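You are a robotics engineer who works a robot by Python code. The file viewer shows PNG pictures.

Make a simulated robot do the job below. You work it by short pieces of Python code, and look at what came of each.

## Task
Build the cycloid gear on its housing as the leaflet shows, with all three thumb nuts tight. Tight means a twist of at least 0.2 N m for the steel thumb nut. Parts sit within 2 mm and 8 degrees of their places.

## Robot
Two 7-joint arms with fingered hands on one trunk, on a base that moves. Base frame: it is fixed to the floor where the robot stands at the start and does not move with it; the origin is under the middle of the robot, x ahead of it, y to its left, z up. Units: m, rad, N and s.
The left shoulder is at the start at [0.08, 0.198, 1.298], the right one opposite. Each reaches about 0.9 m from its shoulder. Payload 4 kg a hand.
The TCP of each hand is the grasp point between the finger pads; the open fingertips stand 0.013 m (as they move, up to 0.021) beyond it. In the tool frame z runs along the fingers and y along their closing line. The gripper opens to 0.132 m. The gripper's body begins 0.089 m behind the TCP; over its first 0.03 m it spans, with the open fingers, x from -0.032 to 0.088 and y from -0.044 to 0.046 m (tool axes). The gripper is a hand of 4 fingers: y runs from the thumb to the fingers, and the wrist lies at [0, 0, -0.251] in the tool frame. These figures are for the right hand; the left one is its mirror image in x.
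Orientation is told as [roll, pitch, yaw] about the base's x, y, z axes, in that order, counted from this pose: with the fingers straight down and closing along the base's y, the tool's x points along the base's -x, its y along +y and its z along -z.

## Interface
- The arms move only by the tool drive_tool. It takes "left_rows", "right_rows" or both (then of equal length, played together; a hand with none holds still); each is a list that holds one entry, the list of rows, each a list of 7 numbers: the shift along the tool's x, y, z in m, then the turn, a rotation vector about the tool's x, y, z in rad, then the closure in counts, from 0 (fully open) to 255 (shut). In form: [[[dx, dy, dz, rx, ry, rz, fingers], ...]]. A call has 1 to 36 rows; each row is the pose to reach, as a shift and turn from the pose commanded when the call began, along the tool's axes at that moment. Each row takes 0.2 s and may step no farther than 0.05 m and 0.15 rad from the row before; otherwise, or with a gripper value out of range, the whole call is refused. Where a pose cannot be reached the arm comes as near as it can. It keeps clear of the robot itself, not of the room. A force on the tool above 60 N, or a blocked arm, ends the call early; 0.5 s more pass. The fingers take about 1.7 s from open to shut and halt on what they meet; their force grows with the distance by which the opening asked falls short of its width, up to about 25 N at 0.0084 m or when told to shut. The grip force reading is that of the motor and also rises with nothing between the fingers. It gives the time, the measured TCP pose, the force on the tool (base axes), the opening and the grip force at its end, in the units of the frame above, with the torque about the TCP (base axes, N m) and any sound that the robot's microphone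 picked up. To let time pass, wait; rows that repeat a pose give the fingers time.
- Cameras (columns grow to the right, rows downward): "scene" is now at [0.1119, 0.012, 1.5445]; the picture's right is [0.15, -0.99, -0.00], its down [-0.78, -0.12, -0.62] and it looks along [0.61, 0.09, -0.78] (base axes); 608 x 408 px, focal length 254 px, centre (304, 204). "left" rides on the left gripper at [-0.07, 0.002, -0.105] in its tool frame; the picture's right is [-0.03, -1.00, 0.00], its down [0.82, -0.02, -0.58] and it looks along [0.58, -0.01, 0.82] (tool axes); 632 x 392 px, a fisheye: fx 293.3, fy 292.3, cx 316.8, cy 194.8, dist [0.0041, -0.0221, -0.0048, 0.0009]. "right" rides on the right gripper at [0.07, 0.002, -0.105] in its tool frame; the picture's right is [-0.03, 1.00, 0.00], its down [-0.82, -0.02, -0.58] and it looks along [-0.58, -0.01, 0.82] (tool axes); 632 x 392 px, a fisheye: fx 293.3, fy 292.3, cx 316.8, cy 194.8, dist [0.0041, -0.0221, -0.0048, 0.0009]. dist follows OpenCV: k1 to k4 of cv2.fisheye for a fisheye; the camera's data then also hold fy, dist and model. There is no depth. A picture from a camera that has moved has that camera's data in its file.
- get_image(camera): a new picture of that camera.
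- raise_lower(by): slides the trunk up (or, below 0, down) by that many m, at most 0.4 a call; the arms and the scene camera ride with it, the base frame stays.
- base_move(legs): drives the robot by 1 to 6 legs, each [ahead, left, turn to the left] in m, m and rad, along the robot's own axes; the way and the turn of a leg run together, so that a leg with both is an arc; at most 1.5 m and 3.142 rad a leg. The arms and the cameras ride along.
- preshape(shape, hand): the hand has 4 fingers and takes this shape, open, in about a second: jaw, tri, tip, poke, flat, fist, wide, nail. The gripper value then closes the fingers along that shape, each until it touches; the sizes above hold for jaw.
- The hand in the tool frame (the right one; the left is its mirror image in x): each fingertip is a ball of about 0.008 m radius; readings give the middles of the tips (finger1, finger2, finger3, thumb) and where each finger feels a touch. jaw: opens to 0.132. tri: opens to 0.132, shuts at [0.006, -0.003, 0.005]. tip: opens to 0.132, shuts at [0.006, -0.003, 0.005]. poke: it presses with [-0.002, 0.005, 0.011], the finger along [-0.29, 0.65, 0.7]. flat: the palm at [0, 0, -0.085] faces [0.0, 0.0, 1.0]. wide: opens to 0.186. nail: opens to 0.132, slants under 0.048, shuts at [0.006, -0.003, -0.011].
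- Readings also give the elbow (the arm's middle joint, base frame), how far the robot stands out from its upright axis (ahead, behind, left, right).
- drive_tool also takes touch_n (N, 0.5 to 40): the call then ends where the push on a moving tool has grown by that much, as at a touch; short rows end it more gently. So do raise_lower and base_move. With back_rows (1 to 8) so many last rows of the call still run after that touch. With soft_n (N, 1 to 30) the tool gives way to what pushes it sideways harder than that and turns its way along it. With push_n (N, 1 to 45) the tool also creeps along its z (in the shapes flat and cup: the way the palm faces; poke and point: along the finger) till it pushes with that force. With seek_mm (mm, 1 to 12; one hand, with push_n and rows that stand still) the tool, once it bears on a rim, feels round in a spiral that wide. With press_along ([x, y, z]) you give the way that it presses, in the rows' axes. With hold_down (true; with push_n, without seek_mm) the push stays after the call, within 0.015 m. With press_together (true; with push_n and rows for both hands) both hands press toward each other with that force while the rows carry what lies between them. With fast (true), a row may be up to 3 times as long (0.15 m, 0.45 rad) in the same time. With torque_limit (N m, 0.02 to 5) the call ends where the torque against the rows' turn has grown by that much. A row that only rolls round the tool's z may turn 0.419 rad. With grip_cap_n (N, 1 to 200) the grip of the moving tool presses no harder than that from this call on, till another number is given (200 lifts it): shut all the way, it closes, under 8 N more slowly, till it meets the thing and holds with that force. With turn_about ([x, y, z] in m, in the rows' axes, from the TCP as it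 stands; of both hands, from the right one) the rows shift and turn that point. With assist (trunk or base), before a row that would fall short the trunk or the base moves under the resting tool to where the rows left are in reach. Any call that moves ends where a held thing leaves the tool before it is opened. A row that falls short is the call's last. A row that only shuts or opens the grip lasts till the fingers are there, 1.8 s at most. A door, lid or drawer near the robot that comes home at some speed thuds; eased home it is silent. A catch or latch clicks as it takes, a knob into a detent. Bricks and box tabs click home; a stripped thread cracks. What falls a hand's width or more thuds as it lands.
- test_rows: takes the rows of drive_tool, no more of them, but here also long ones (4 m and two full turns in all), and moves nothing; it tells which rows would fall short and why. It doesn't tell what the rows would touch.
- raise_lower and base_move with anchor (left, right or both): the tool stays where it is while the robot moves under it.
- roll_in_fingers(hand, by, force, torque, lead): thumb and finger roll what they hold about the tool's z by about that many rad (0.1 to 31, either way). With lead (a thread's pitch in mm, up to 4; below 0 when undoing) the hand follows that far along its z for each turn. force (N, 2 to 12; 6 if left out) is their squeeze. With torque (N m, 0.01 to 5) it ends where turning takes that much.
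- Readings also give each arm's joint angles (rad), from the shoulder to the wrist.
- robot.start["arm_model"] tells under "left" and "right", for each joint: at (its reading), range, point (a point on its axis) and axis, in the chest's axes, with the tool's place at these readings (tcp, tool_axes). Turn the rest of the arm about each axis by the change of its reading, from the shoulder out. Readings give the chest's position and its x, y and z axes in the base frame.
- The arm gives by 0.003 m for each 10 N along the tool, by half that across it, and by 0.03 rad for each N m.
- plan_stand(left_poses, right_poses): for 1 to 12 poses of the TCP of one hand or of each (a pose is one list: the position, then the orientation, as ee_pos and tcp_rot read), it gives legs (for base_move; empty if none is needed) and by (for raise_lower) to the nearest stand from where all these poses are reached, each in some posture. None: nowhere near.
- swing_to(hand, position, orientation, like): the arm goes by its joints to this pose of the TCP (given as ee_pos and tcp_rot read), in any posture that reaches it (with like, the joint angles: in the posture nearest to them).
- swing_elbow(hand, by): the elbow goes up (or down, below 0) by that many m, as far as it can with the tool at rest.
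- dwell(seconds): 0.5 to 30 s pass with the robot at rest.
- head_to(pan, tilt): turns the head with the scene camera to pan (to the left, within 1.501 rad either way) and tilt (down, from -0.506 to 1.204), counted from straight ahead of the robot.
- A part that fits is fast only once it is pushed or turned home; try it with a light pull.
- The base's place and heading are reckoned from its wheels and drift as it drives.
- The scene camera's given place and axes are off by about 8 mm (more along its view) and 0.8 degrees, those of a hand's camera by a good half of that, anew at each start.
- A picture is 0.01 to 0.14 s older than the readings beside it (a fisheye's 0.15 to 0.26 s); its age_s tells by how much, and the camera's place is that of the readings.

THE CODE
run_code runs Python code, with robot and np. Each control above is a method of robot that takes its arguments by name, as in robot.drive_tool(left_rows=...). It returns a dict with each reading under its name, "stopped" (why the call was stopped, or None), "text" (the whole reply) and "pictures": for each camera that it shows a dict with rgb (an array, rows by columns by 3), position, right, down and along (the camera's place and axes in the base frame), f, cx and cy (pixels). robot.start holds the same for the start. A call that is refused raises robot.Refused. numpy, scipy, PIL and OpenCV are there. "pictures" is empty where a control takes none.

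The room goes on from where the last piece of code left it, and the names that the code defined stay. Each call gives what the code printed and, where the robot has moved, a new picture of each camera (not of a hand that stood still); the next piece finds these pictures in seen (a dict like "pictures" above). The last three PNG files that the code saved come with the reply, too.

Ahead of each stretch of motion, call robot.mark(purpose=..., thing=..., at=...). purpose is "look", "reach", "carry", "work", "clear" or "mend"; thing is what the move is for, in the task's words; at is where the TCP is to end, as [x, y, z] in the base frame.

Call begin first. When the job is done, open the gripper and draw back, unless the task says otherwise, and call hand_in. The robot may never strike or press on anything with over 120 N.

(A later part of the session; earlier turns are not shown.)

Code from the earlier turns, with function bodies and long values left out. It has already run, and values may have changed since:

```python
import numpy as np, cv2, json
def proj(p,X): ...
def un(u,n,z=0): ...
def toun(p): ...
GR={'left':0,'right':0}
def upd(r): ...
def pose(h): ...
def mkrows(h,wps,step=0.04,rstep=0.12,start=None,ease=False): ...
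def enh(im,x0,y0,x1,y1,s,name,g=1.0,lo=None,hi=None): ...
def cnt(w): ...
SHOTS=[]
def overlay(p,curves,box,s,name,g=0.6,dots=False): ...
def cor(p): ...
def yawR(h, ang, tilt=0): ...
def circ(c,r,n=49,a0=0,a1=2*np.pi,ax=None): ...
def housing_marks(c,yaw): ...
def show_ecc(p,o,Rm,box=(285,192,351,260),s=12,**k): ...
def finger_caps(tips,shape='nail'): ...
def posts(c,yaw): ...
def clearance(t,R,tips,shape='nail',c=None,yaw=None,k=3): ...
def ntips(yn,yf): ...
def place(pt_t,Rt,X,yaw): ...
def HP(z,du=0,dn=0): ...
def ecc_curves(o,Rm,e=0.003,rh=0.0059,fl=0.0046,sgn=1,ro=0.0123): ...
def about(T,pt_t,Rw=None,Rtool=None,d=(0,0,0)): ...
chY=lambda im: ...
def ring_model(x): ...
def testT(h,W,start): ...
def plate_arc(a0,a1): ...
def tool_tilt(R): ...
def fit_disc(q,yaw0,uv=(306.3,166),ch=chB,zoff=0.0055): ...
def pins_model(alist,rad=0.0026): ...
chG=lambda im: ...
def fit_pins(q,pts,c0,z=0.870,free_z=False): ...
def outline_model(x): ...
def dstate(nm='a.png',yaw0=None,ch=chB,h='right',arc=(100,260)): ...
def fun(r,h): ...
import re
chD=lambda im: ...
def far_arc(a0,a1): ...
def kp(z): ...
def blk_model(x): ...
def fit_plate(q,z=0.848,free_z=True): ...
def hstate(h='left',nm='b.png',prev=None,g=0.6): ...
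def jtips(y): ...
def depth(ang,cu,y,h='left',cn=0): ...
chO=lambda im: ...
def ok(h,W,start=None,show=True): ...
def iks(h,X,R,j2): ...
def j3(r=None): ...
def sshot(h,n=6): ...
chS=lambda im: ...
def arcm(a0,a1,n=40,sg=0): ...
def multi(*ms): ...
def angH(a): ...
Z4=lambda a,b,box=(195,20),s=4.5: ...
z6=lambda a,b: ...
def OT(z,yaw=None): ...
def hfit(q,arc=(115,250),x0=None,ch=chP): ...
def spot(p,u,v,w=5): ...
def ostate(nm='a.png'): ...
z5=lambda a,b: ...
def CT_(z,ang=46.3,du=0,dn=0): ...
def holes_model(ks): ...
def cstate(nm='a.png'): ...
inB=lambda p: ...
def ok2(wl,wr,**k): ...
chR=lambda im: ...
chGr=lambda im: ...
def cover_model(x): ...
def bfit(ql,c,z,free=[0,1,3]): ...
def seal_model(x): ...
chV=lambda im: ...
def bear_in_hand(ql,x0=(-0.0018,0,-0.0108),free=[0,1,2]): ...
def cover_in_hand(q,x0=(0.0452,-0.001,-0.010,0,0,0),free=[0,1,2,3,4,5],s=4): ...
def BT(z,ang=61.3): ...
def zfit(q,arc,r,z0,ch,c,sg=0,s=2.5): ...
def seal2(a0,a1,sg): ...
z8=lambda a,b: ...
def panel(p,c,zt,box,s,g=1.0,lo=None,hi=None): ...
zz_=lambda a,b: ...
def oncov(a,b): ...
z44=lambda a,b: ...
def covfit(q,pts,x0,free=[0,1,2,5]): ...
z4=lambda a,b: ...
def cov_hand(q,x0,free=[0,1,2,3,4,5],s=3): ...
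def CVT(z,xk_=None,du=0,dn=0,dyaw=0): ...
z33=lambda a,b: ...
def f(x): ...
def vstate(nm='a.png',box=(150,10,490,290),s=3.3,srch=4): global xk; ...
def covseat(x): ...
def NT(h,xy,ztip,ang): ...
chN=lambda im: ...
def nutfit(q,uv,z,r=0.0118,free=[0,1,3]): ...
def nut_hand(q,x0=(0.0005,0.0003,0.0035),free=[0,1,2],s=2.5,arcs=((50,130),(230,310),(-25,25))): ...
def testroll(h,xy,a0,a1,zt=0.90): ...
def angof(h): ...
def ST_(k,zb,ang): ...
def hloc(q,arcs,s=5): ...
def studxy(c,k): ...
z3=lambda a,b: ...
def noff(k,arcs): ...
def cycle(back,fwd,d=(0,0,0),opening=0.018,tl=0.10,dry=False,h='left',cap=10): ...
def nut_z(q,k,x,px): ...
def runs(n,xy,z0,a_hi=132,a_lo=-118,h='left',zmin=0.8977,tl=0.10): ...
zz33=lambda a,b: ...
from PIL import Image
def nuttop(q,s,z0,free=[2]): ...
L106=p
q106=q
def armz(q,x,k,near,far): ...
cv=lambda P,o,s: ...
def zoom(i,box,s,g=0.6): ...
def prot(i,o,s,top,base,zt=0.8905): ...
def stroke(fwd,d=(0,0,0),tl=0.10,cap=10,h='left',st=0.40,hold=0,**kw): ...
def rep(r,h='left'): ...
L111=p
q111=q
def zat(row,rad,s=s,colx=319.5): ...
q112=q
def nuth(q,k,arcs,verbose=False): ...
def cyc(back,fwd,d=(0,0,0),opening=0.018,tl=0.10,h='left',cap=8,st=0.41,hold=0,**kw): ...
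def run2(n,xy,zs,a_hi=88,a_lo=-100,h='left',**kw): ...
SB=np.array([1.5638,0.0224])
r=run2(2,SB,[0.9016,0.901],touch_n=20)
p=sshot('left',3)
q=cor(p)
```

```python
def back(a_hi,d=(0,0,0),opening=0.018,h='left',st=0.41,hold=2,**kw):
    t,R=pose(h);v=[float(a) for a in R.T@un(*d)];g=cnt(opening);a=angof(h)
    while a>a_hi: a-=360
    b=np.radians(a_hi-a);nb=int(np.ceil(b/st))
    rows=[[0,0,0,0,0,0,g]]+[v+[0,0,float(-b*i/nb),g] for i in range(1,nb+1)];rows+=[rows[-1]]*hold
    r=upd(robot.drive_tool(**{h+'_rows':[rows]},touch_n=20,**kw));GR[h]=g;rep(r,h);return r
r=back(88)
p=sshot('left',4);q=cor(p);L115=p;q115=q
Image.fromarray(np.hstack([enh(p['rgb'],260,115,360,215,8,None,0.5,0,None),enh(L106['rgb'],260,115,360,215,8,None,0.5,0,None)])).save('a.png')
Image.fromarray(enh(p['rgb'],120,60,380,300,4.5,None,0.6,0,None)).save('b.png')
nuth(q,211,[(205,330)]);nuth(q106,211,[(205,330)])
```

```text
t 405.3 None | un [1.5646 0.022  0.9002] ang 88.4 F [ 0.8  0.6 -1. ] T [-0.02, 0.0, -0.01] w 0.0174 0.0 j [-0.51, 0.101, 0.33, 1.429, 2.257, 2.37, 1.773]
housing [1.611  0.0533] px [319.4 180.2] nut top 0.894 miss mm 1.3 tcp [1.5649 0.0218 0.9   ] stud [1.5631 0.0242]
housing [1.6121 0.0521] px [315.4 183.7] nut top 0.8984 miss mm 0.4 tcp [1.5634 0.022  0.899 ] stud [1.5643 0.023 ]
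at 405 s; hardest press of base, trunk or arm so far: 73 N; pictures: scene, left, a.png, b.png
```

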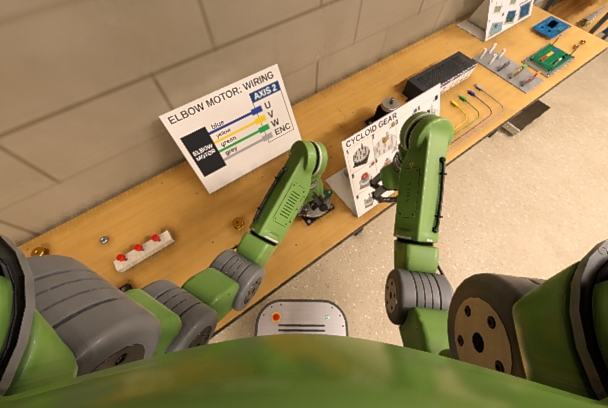

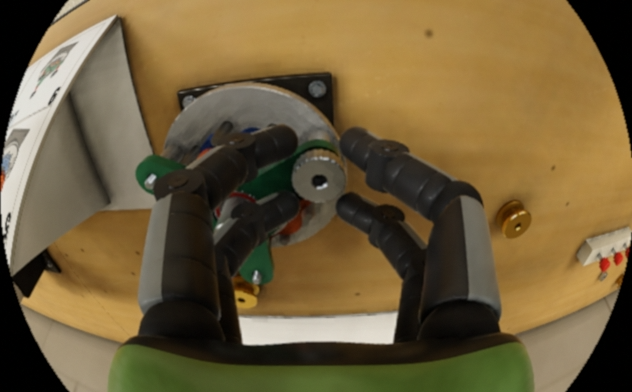

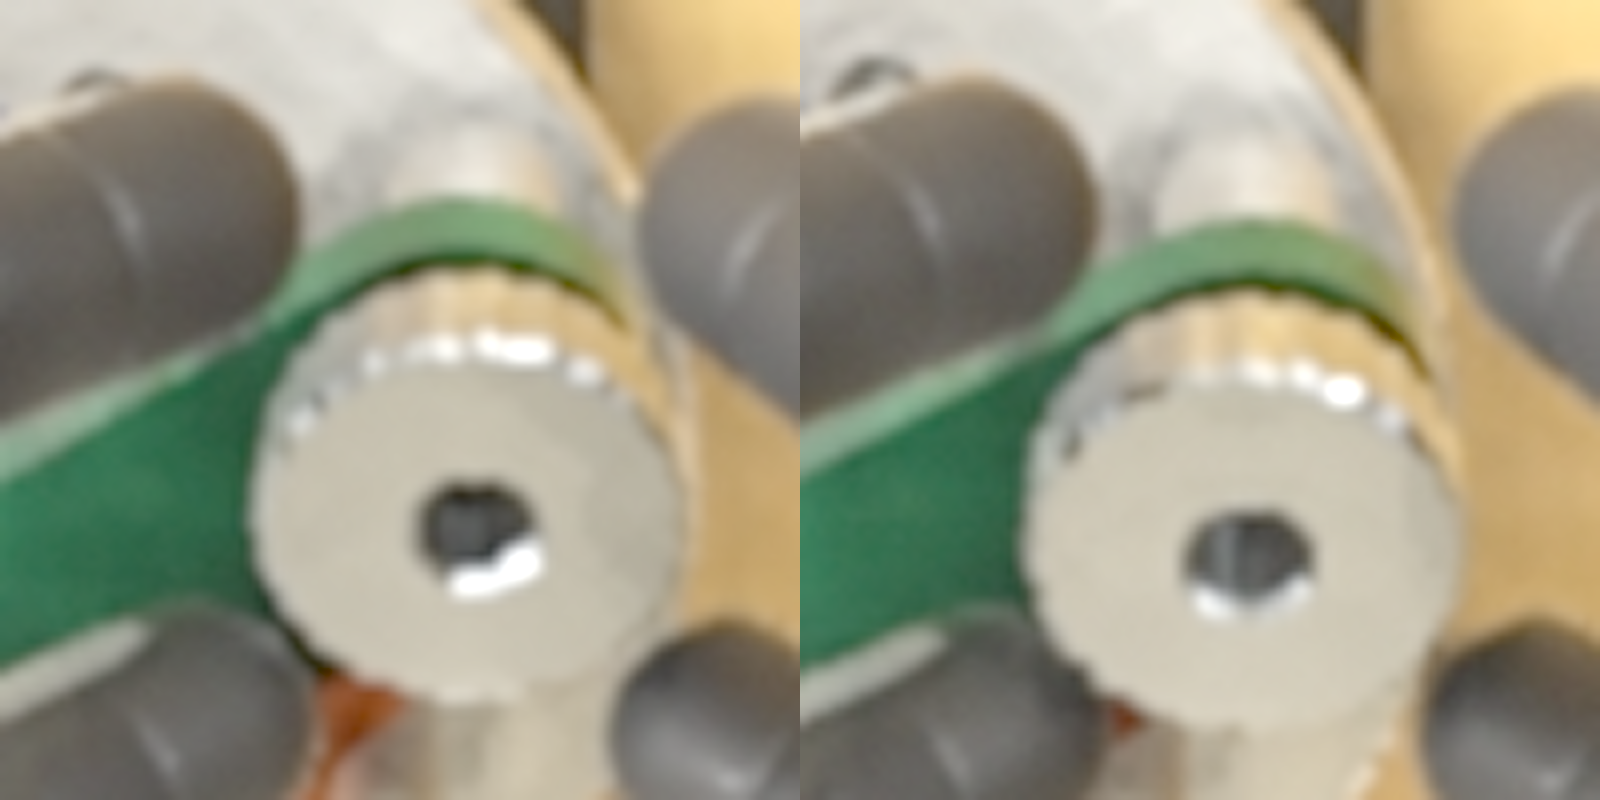

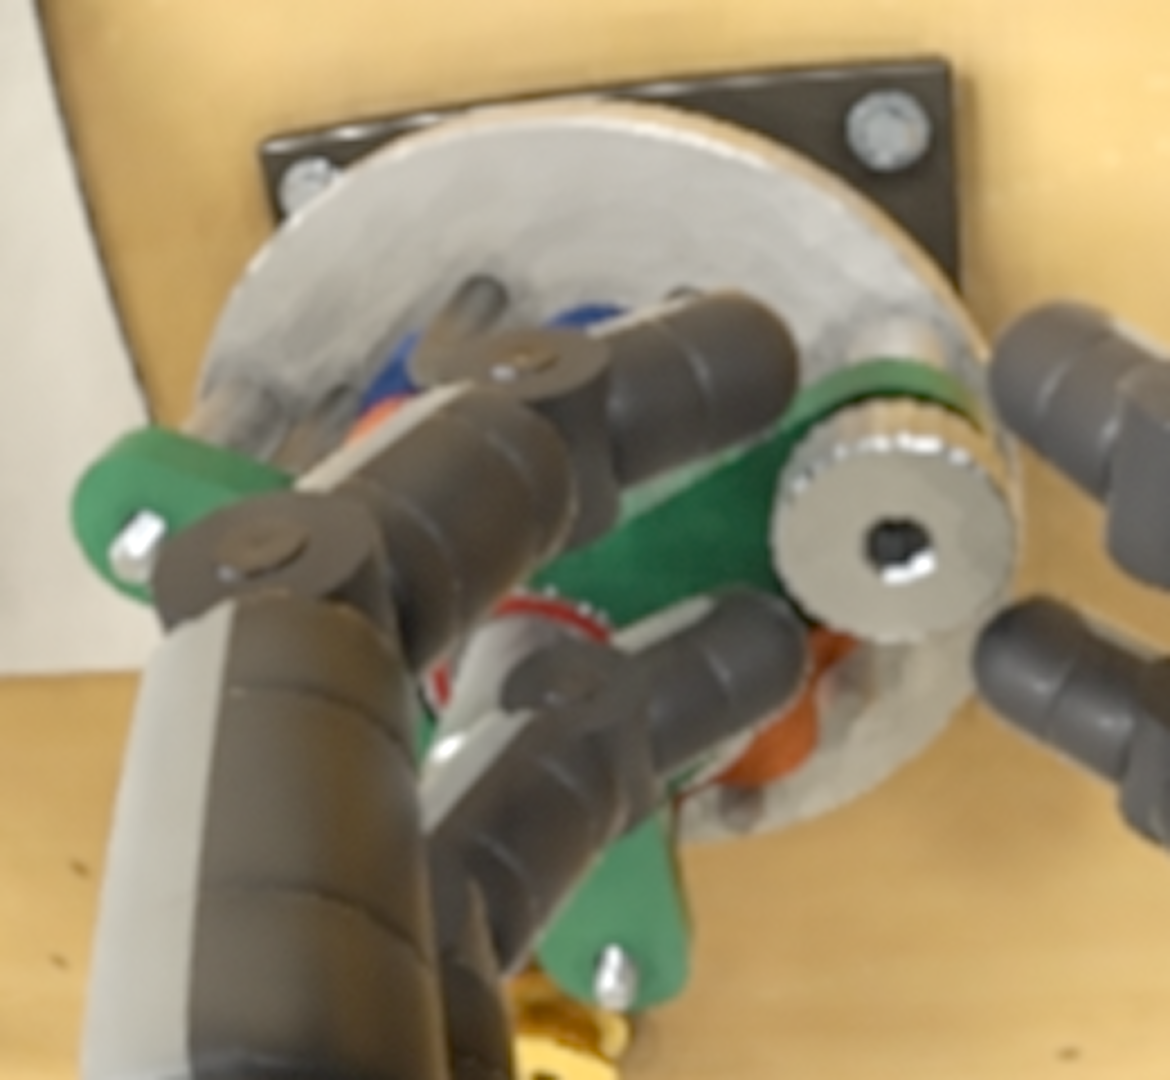

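```python
r=stroke(np.radians(188),d=(-0.001,0.0012,-0.0003),tl=0.15,cap=10,hold=1,touch_n=20);print(r['left_fingertips'])
p=sshot('left',3);q=cor(p);L116=p;q116=q
if angof('left')<-60: nuth(q,211,[(115,195),(0,60)])
```

```text
t 408.8 None | un [1.5626 0.0222 0.9005] ang -99.7 F [-0.2 -2.8  1.4] T [-0.01, -0.02, 0.05] w 0.0 9.8 j [-0.504, -0.077, 0.71, 1.152, 2.353, 2.231, -1.421]
[[-0.0184, 0.0065, 0.0038], [0.0182, 0.0008, 0.0045], [0.0186, -0.0056, 0.0055], [-0.0184, -0.001, 0.0036]]
housing [1.6115 0.0522] px [321.2 177.3] nut top 0.8972 miss mm 0.2 tcp [1.5624 0.0225 0.9006] stud [1.5636 0.0231]
at 409 s; hardest press of base, trunk or arm so far: 73 N; pictures: scene, left
```

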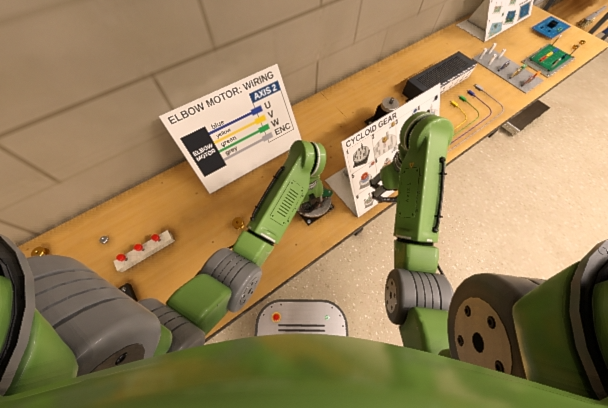

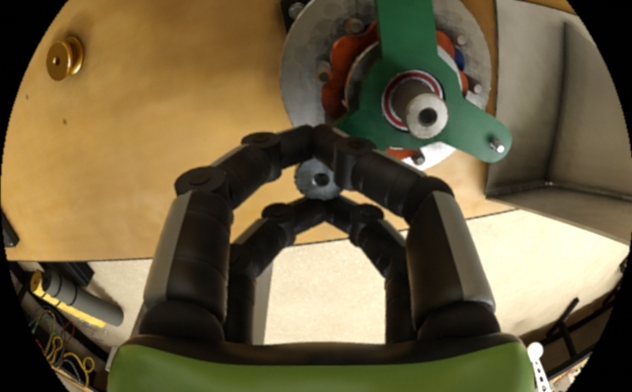

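```python
r=back(24.4,d=(0.0012,0,0.0005))
p=sshot('left',4);q=cor(p);L117=p;q117=q
Image.fromarray(np.hstack([enh(p['rgb'],280,105,370,215,8,None,0.5,0,None),enh(L111['rgb'],280,105,370,215,8,None,0.5,0,None)])).save('a.png')
Image.fromarray(np.vstack([enh(p['rgb'],240,210,400,295,8,None,0.5,0,None),enh(L111['rgb'],240,210,400,295,8,None,0.5,0,None)])).save('b.png')
nuth(q,211,[(165,255)]);nuth(q111,211,[(165,255)])
```

```text
t 411.9 None | un [1.5672 0.0223 0.9013] ang 24.5 F [ 0.2 -0.   0.2] T [-0.02, 0.03, 0.0] w 0.0186 0.1 j [-0.506, 0.051, 0.45, 1.342, 2.281, 2.339, 0.675]
housing [1.6136 0.0503] px [316.8 176.9] nut top 0.8965 miss mm 0.3 tcp [1.5654 0.0223 0.9012] stud [1.5658 0.0213]
housing [1.6128 0.0507] px [319.4 181.2] nut top 0.8992 miss mm 0.0 tcp [1.5643 0.0207 0.9019] stud [1.565  0.0216]
at 412 s; hardest press of base, trunk or arm so far: 73 N; pictures: scene, left, a.png, b.png
```

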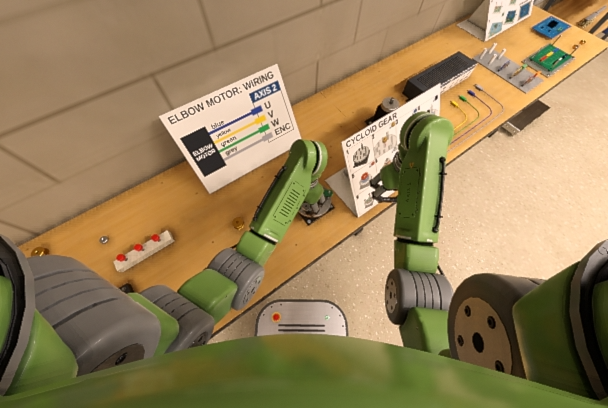

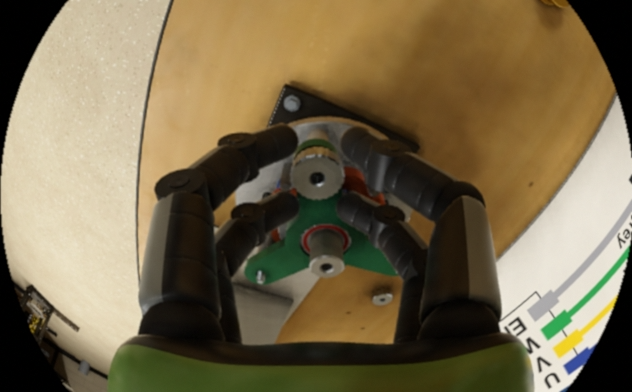

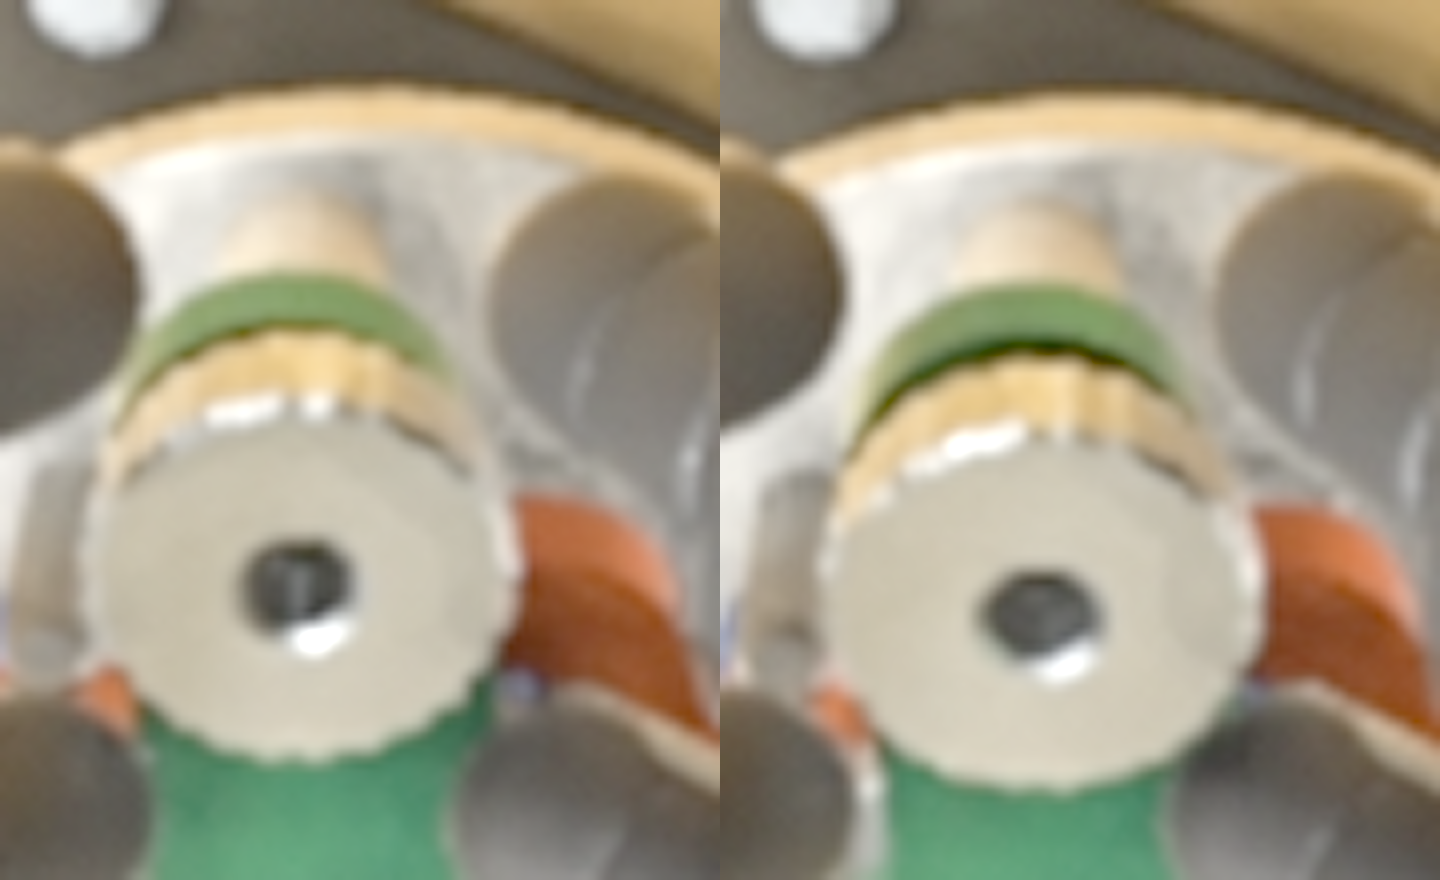

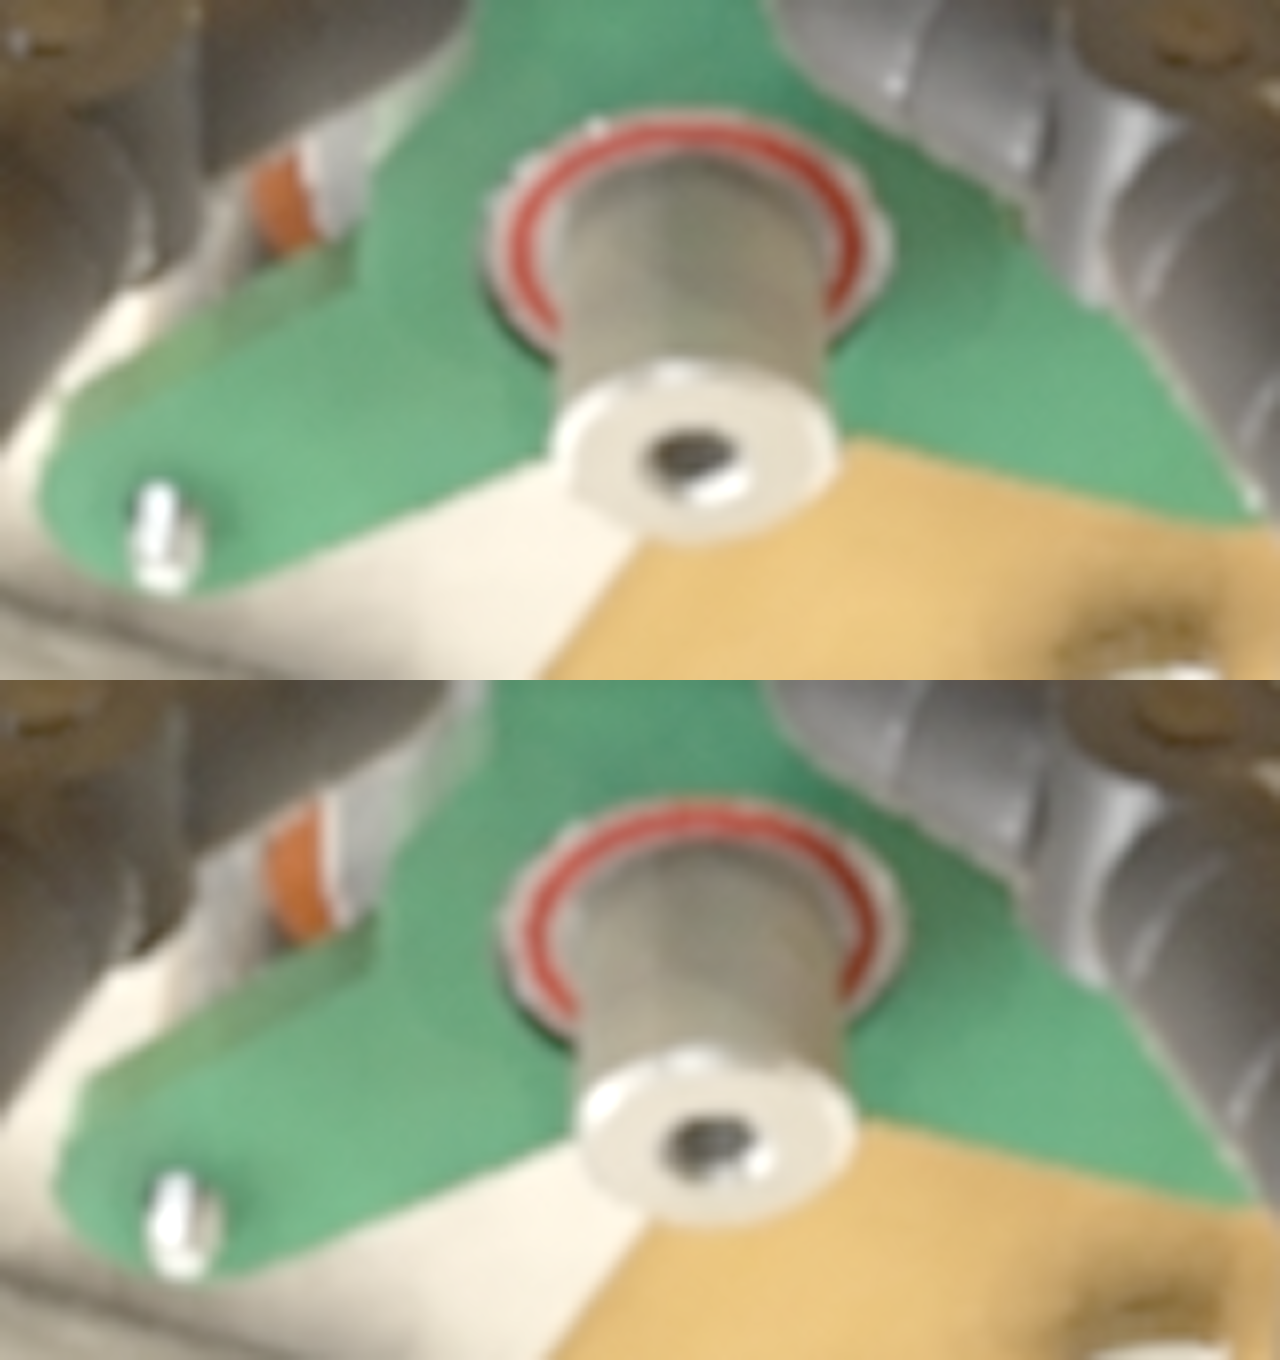

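```python
r=stroke(np.radians(124),d=(-0.0006,0.0002,-0.0008),tl=0.15,cap=10,touch_n=20);print(r['left_fingertips'])
if not r['stopped']:
    SB=np.array([1.5642,0.0226])
    r=run2(2,SB,[0.9003,0.8998],tl=0.15,cap=10,touch_n=20);print(r['left_fingertips'])
p=sshot('left',3);q=cor(p);L118=p;q118=q
if angof('left')<-60: nuth(q,211,[(115,195),(0,60)])
```

```text
t 414.6 None | un [1.5655 0.0233 0.9003] ang -99.8 F [-0.6 -2.8  1. ] T [-0.01, -0.02, 0.08] w 0.0 10.0 j [-0.51, -0.068, 0.707, 1.147, 2.347, 2.234, -1.422]
[[-0.0178, 0.0049, 0.0051], [0.0176, 0.0009, 0.0035], [0.0183, -0.0057, 0.0061], [-0.0197, -0.0017, 0.0039]]
t 420.5 None | un [1.5644 0.0227 0.8986] ang -100.0 F [-0.6  0.8 -0.1] T [-0.02, -0.01, 0.0] w 0.0 7.3 j [-0.506, -0.07, 0.702, 1.155, 2.347, 2.241, -1.431]
t 426.7 None | un [1.5637 0.0227 0.9002] ang -99.7 F [-1.1  0.6  0.9] T [-0.02, -0.03, 0.04] w 0.0 7.2 j [-0.51, -0.066, 0.7, 1.155, 2.337, 2.25, -1.429]
[[-0.0187, 0.0062, 0.0049], [0.0177, 0.0028, 0.0032], [0.0175, -0.0043, 0.005], [-0.0197, -0.0017, 0.0039]]
housing [1.6122 0.0518] px [320.9 175.7] nut top 0.8943 miss mm 0.5 tcp [1.5636 0.0227 0.9002] stud [1.5643 0.0227]
at 427 s; hardest press of base, trunk or arm so far: 73 N; pictures: scene, left
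```

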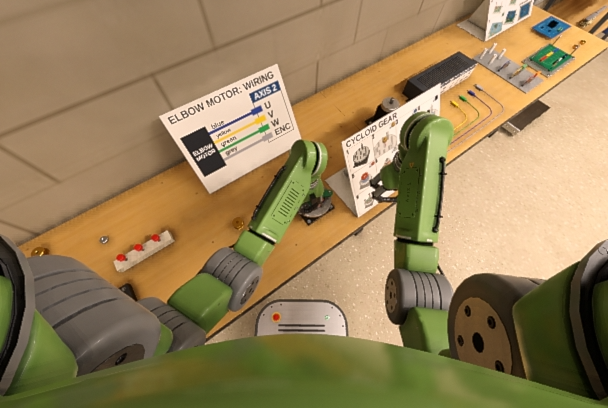

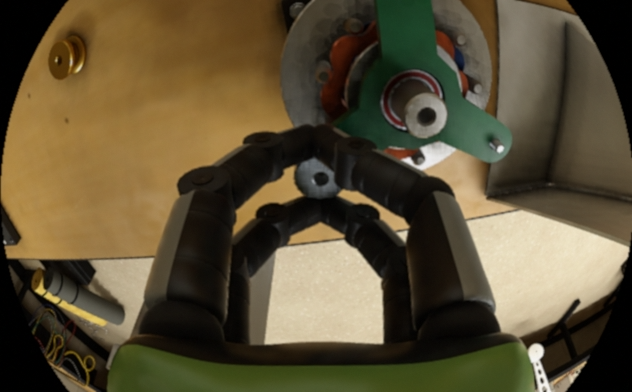

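```python
r=run2(2,SB,[0.8990,0.8988],tl=0.15,cap=10,touch_n=20);print(r['left_fingertips'])
p=sshot('left',3);q=cor(p);L119=p;q119=q
if angof('left')<-60: nuth(q,211,[(115,195),(0,60)])
```

```text
t 432.6 None | un [1.5635 0.0228 0.8999] ang -100.3 F [-0.3  0.4  0.1] T [-0.01, -0.01, 0.04] w 0.0 7.5 j [-0.506, -0.066, 0.693, 1.162, 2.344, 2.246, -1.44]
t 437.8 stopped in row 16 (left hand): the torque grew by the amount asked; the commanded pose is now the measured one | un [1.5616 0.0281 0.9014] ang 24.5 F [-2.5  5.2  1.6] T [0.03, -0.02, 0.01] w 0.0 10.4 j [-0.501, 0.049, 0.436, 1.361, 2.269, 2.337, 0.668]
[[-0.0185, 0.0068, 0.005], [0.0183, -0.0016, 0.0006], [0.0177, -0.0112, 0.0074], [-0.0174, -0.0034, 0.0053]]
at 438 s; hardest press of base, trunk or arm so far: 73 N; pictures: scene, left
```

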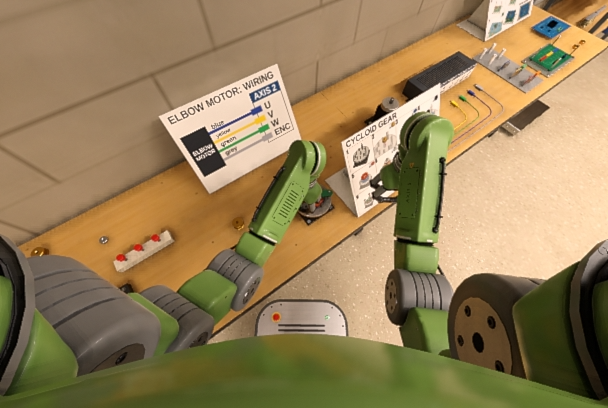

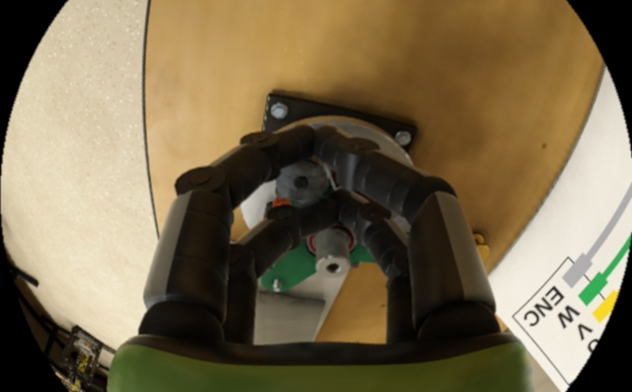

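```python
robot.mark(purpose='mend',thing='thumb nut (regrip it centred)',at=[float(a) for a in un(1.5642,0.0228,0.900)])
g=cnt(0.019);GR['left']=g
rows=[[0,0,0,0,0,0,g]]+mkrows('left',[(un(1.5637,0.0236,0.9010),yawR('left',24),g,0.004)])
rows+=[rows[-1]]*2
r=upd(robot.drive_tool(left_rows=[rows],touch_n=10));rep(r)
p=sshot('left',4);q=cor(p);L120=p;q120=q
Image.fromarray(np.hstack([enh(p['rgb'],280,105,370,215,8,None,0.5,0,None),enh(L117['rgb'],280,105,370,215,8,None,0.5,0,None)])).save('a.png')
Image.fromarray(np.vstack([enh(p['rgb'],240,210,400,295,8,None,0.5,0,None),enh(L117['rgb'],240,210,400,295,8,None,0.5,0,None)])).save('b.png')
nuth(q,211,[(165,255)])
```

```text
t 440.4 None | un [1.5649 0.0216 0.9   ] ang 23.9 F [ 0.7  0.6 -0.1] T [-0.02, -0.01, 0.01] w 0.0192 0.0 j [-0.511, 0.056, 0.431, 1.354, 2.278, 2.34, 0.67]
housing [1.6127 0.0504] px [319.5 179.5] nut top 0.8965 miss mm 0.5 tcp [1.565  0.0214 0.899 ] stud [1.5649 0.0213]
at 440 s; hardest press of base, trunk or arm so far: 73 N; pictures: scene, left, a.png, b.png
```

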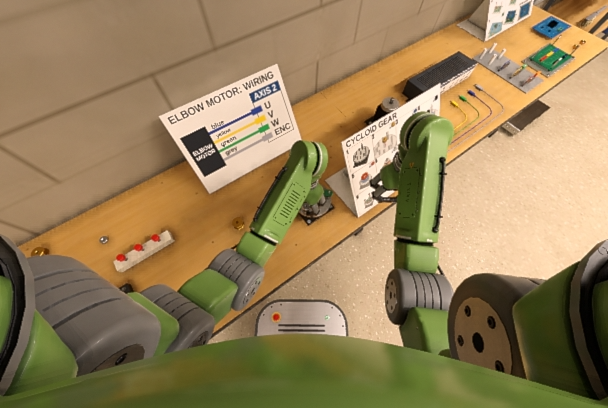

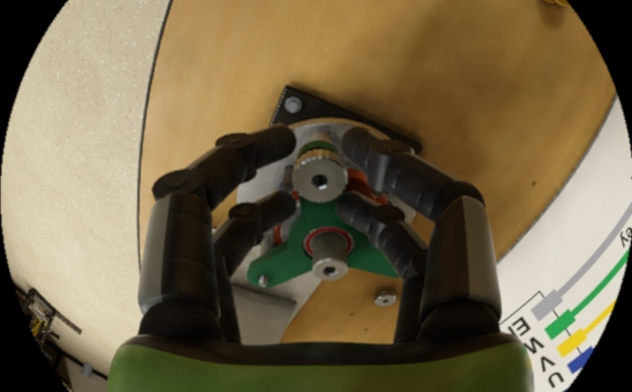

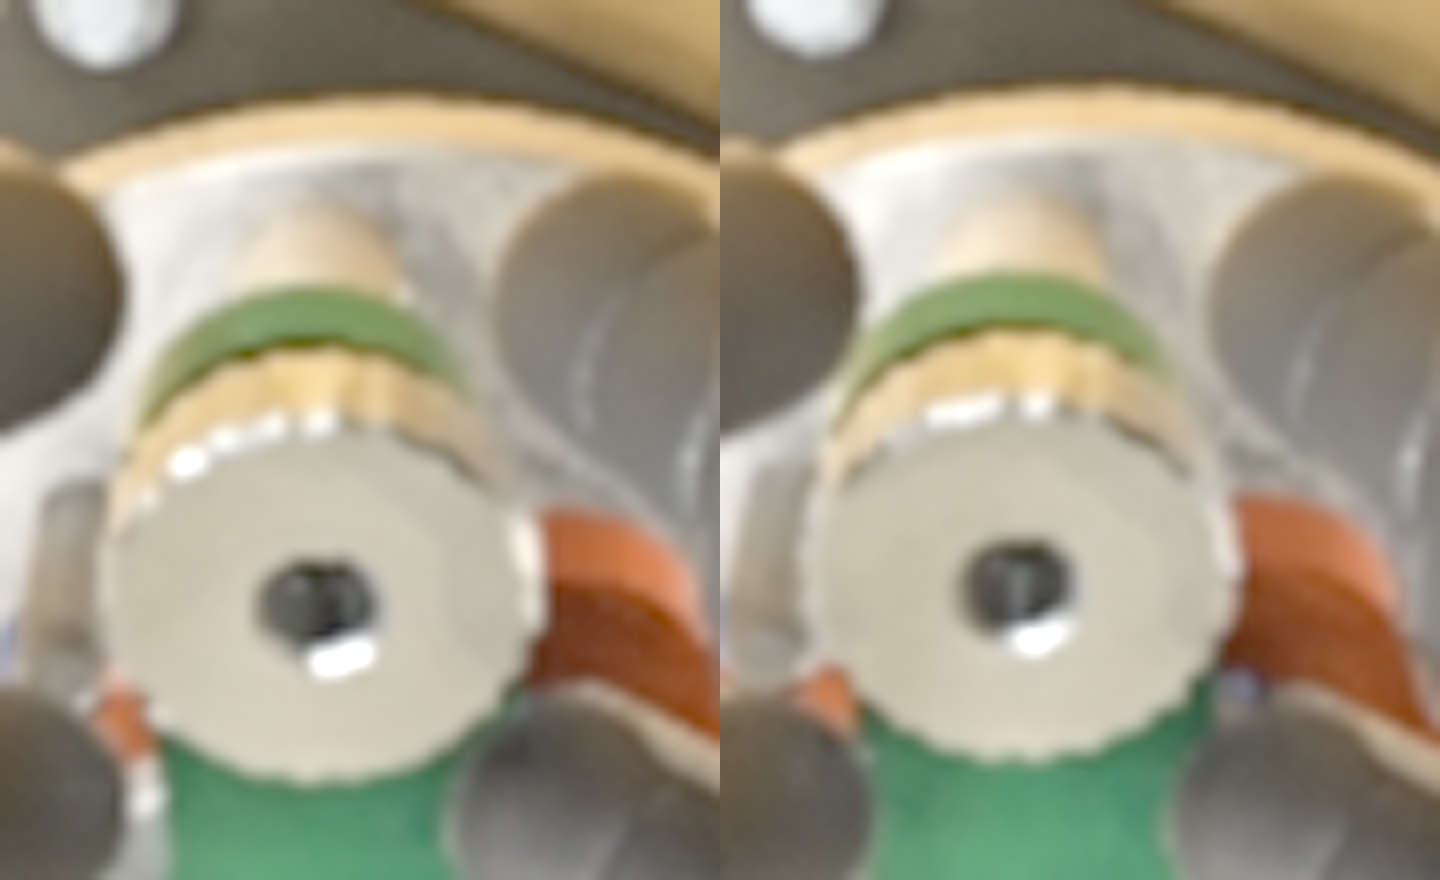

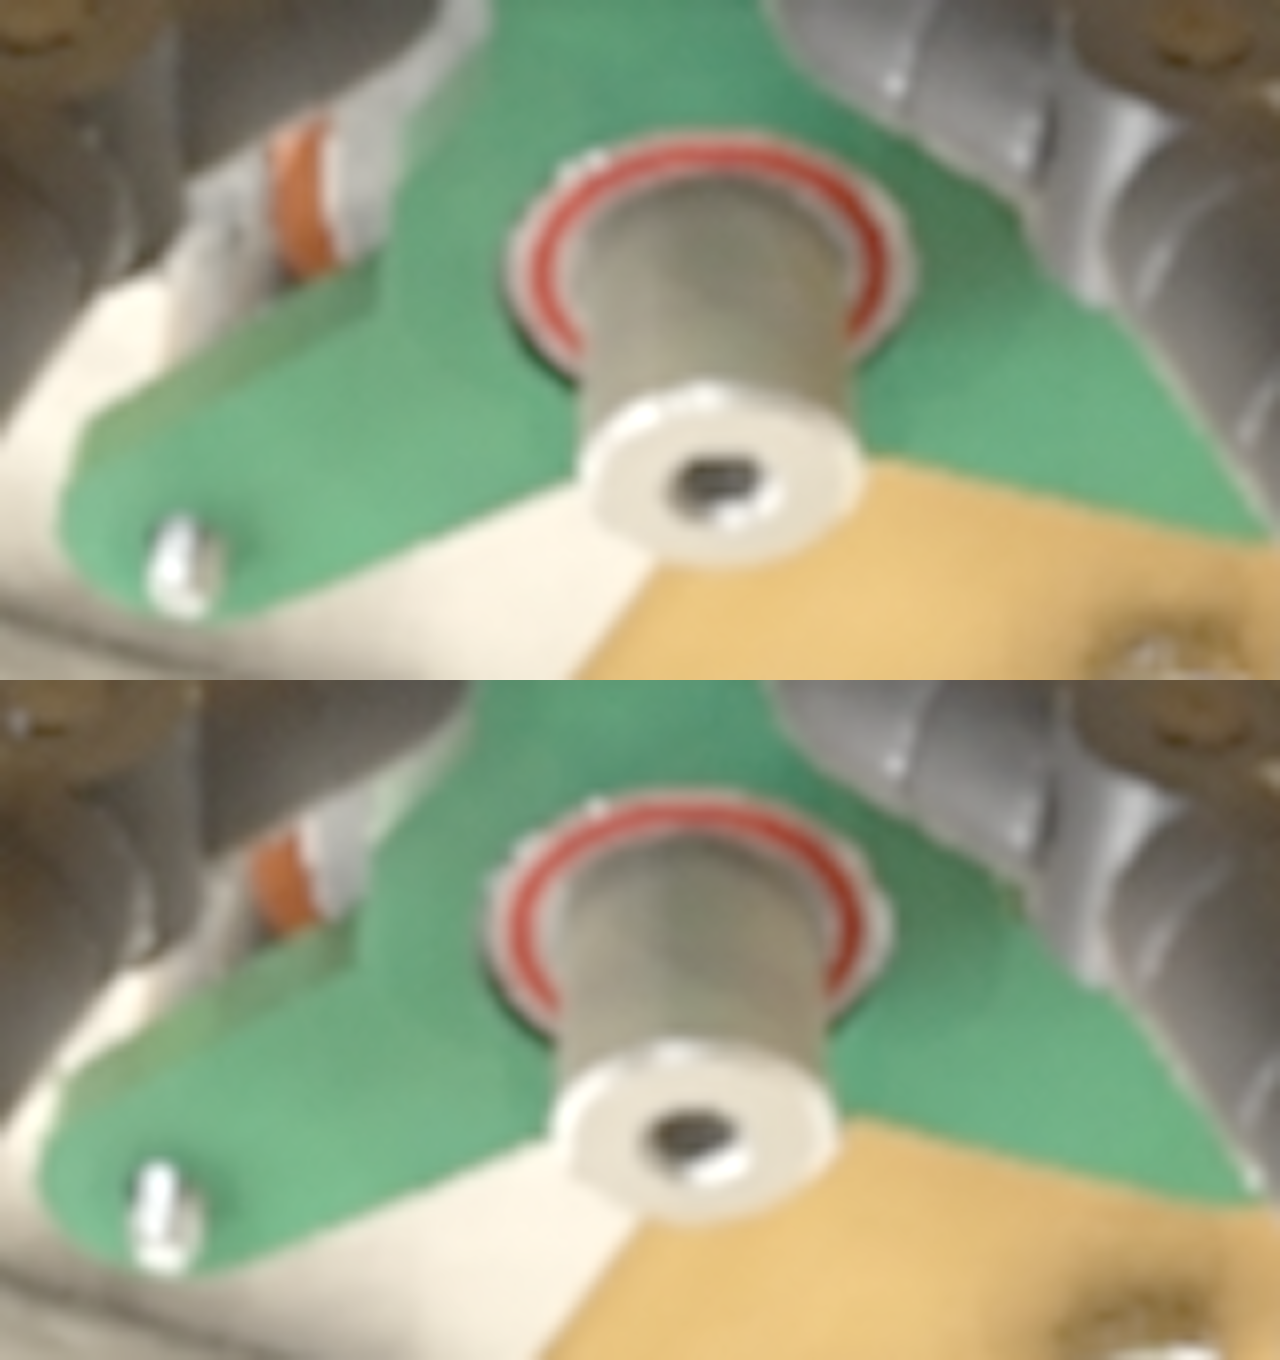

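```python
PP=np.array([0.018,0,0])
def pinchpose(s,ang,z,sg=1):
    R=yawR('left',ang);return un(s[0],s[1],z)-R@(PP*sg),R
SB=np.array([1.5643,0.0224]);g=cnt(0.038)
P1,R1=pinchpose(SB,45,0.9000);P2,R2=pinchpose(SB,66,0.8968)
robot.mark(purpose='reach',thing='thumb nut (pinch it to tighten)',at=[float(a) for a in P2])
GR['left']=g
W=[(P1,R1,g,0.008),(P2,R2,g,0.008)]
rows=[[0,0,0,0,0,0,g]]+mkrows('left',W,0.008,0.14);rows+=[rows[-1]]*2
print(robot.test_rows(left_rows=[rows])['text'].split('\n')[0])
r=upd(robot.drive_tool(left_rows=[rows],touch_n=5));rep(r);print(r['left_fingertips'])
p=sshot('left',4);q=cor(p);L121=p;q121=q;t,R=q['T']
x,zz=nuth(q,211,[(185,290)])
print('nut in tool',R.T@(un(*studxy(x,211),0.8955)-t))
overlay(q,[proj(q,circ(un(*studxy(x,211),0.8955),0.0129))]+[proj(q,t+R@np.array(a)) for a in r['left_fingertips']],(170,80,470,310),4,'a.png',dots=True)
```

```text
every row is in reach
t 442.9 None | un [1.5561 0.0066 0.8968] ang 66.1 F [ 0.2 -0.  -0.1] T [0.03, 0.03, 0.01] w 0.0374 0.0 j [-0.536, 0.044, 0.353, 1.466, 2.262, 2.363, 1.417]
[[-0.018, 0.0274, 0.0049], [0.0182, 0.0276, 0.0055], [0.0179, -0.0272, 0.0053], [-0.0178, -0.0273, 0.0047]]
housing [1.612  0.0516] px [316.8 213.5] nut top 0.8968 miss mm 0.8 tcp [1.556  0.0065 0.8963] stud [1.5641 0.0225]
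nut in tool [0.0179 0.001  0.0008]
at 443 s; hardest press of base, trunk or arm so far: 73 N; pictures: scene, left, a.png
```

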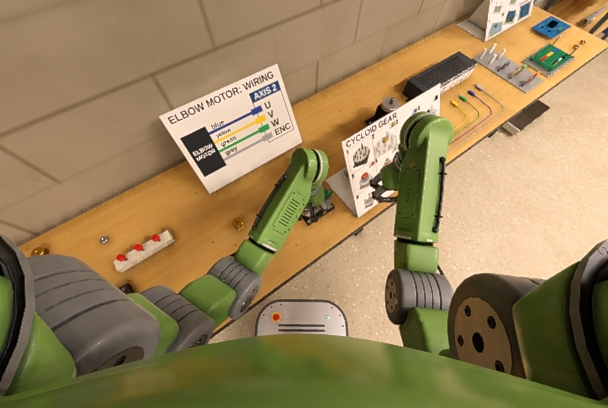

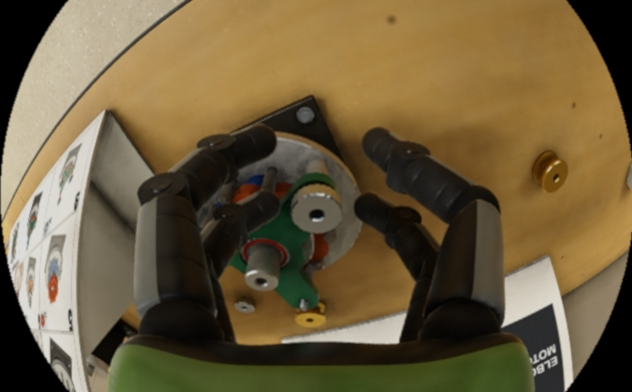

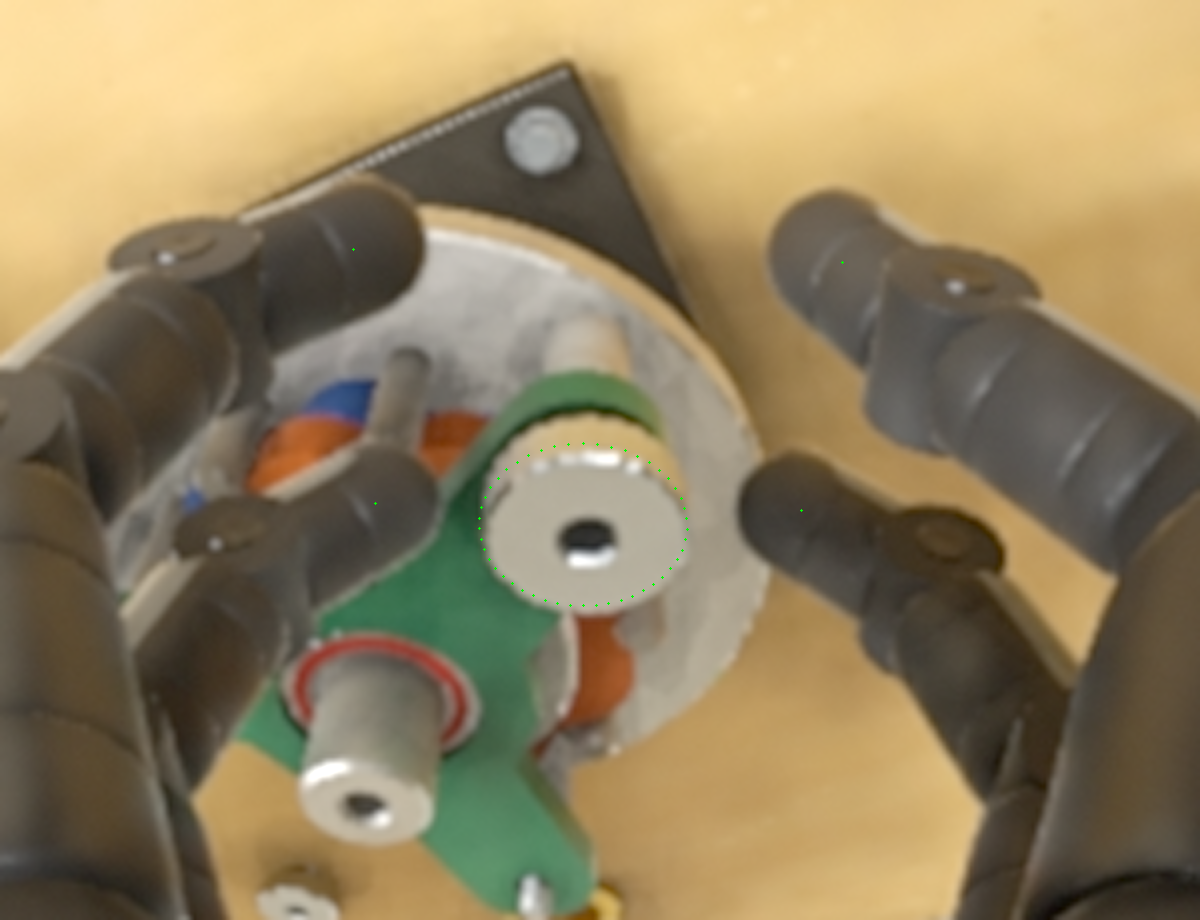

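```python
def tq(r,h='left',pp=PP):
    t,R=pose(h);F=np.array(r[h+'_force']);m=re.search(h+r'_mean force: \[(.*?)\]',r['text'])
    if m: F=np.array([float(a) for a in m.group(1).split(',')])
    T=np.array(r[h+'_ft_torque'])-np.cross(R@pp,F);print('  torque about the nut',round(T[2],3),'F tool',(R.T@F).round(1),'tips',r[h+'_fingertips']);return T[2]
robot.mark(purpose='work',thing='thumb nut (tighten)',at=[float(a) for a in pinchpose(SB,0,0.8968)[0]])
r=upd(robot.drive_tool(left_rows=[[[0,0,0,0,0,0,255.]]*3],grip_cap_n=200));GR['left']=255.;rep(r);tq(r)
```

```text
t 446.8 None | un [1.5561 0.0054 0.8962] ang 65.8 F [-2.3 -2.   0.3] T [-0.17, -0.11, -0.11] w 0.004 22.0 j [-0.532, 0.04, 0.353, 1.47, 2.272, 2.36, 1.412]
  > left_touch: [-, [0.0218, 0.0192, 0.0134], [0.0192, -0.0116, 0.0053], -]
  torque about the nut -0.11 F tool [-1.2  0.  -0.6] tips [[-0.0181, 0.0064, 0.0054], [0.0183, 0.0201, 0.0052], [0.0181, -0.017, 0.0053], [-0.0181, -0.003, 0.0037]]
at 447 s; hardest press of base, trunk or arm so far: 73 N; pictures: scene, left
```

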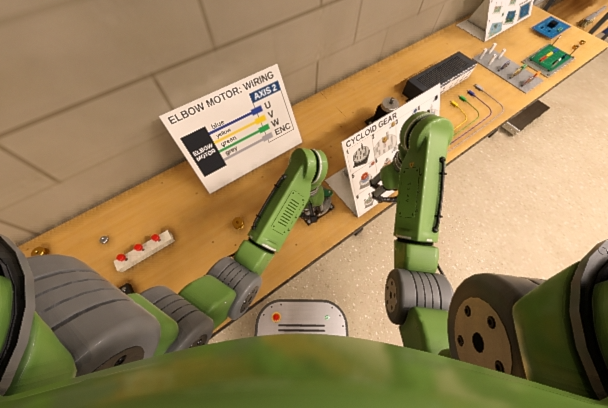

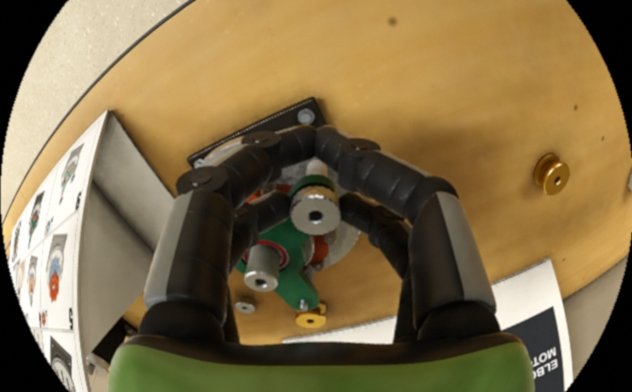

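```python
def tight(rad,tl,st=0.06,h='left',hold=2,pp=PP,d=(0,0,0)):
    t,R=pose(h);v=[float(a) for a in R.T@un(*d)]
    n=int(np.ceil(rad/st));rows=[v+[0,0,float(rad*i/n),255.] for i in range(1,n+1)];rows+=[rows[-1]]*hold
    r=upd(robot.drive_tool(**{h+'_rows':[rows]},torque_limit=tl,turn_about=[float(a) for a in pp]));rep(r,h);tq(r,h,pp);return r
r=tight(0.45,0.40)
```

```text
t 449.0 None | un [1.5482 0.0108 0.895 ] ang 40.9 F [-3.2 -2.  -2.1] T [0.0, 0.06, 0.13] w 0.004 24.9 j [-0.522, 0.002, 0.408, 1.445, 2.262, 2.354, 0.965]
  > left_touch: [-, [0.0193, 0.0135, 0.0044], [0.0174, -0.0112, 0.0042], -]
  torque about the nut 0.126 F tool [-4.6 -0.2  1.6] tips [[-0.0181, 0.0064, 0.0054], [0.0179, 0.0188, 0.0041], [0.0185, -0.0156, 0.0046], [-0.0181, -0.003, 0.0037]]
at 449 s; hardest press of base, trunk or arm so far: 73 N; pictures: scene, left
```

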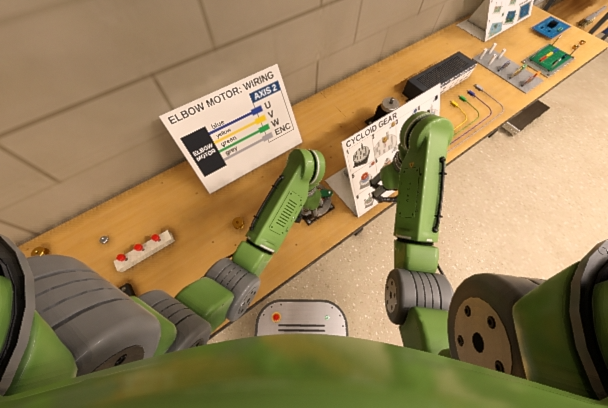

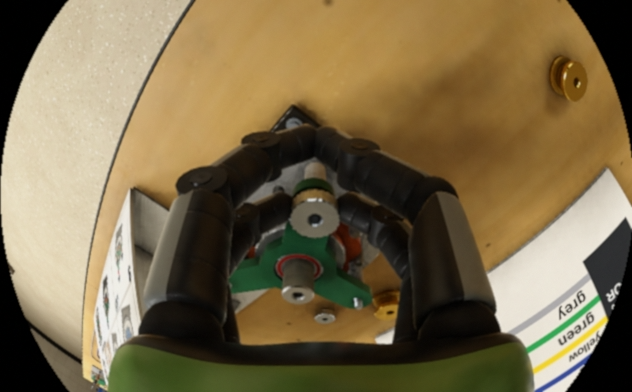

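```python
L122=sshot('left',3)
r=tight(0.45,0.22,d=(-0.0004,-0.0003,0.0005))
L123=sshot('left',3)
Image.fromarray(np.hstack([enh(L122['rgb'],270,165,360,255,8,None,0.6,0,None),enh(L123['rgb'],270,165,360,255,8,None,0.6,0,None)])).save('a.png')
```

```text
t 451.1 None | un [1.5454 0.0187 0.8956] ang 14.8 F [-0.1  1.7 -2.3] T [0.05, 0.04, 0.16] w 0.004 25.1 j [-0.501, -0.023, 0.464, 1.405, 2.272, 2.34, 0.499]
  > left_touch: [-, [0.0187, 0.0143, 0.0042], [0.0196, -0.0106, 0.004], -]
  torque about the nut 0.136 F tool [-0.4 -1.4  3.3] tips [[-0.0181, 0.0064, 0.0054], [0.0179, 0.0188, 0.0041], [0.0185, -0.0156, 0.0046], [-0.0181, -0.003, 0.0037]]
at 451 s; hardest press of base, trunk or arm so far: 73 N; pictures: scene, left, a.png
```

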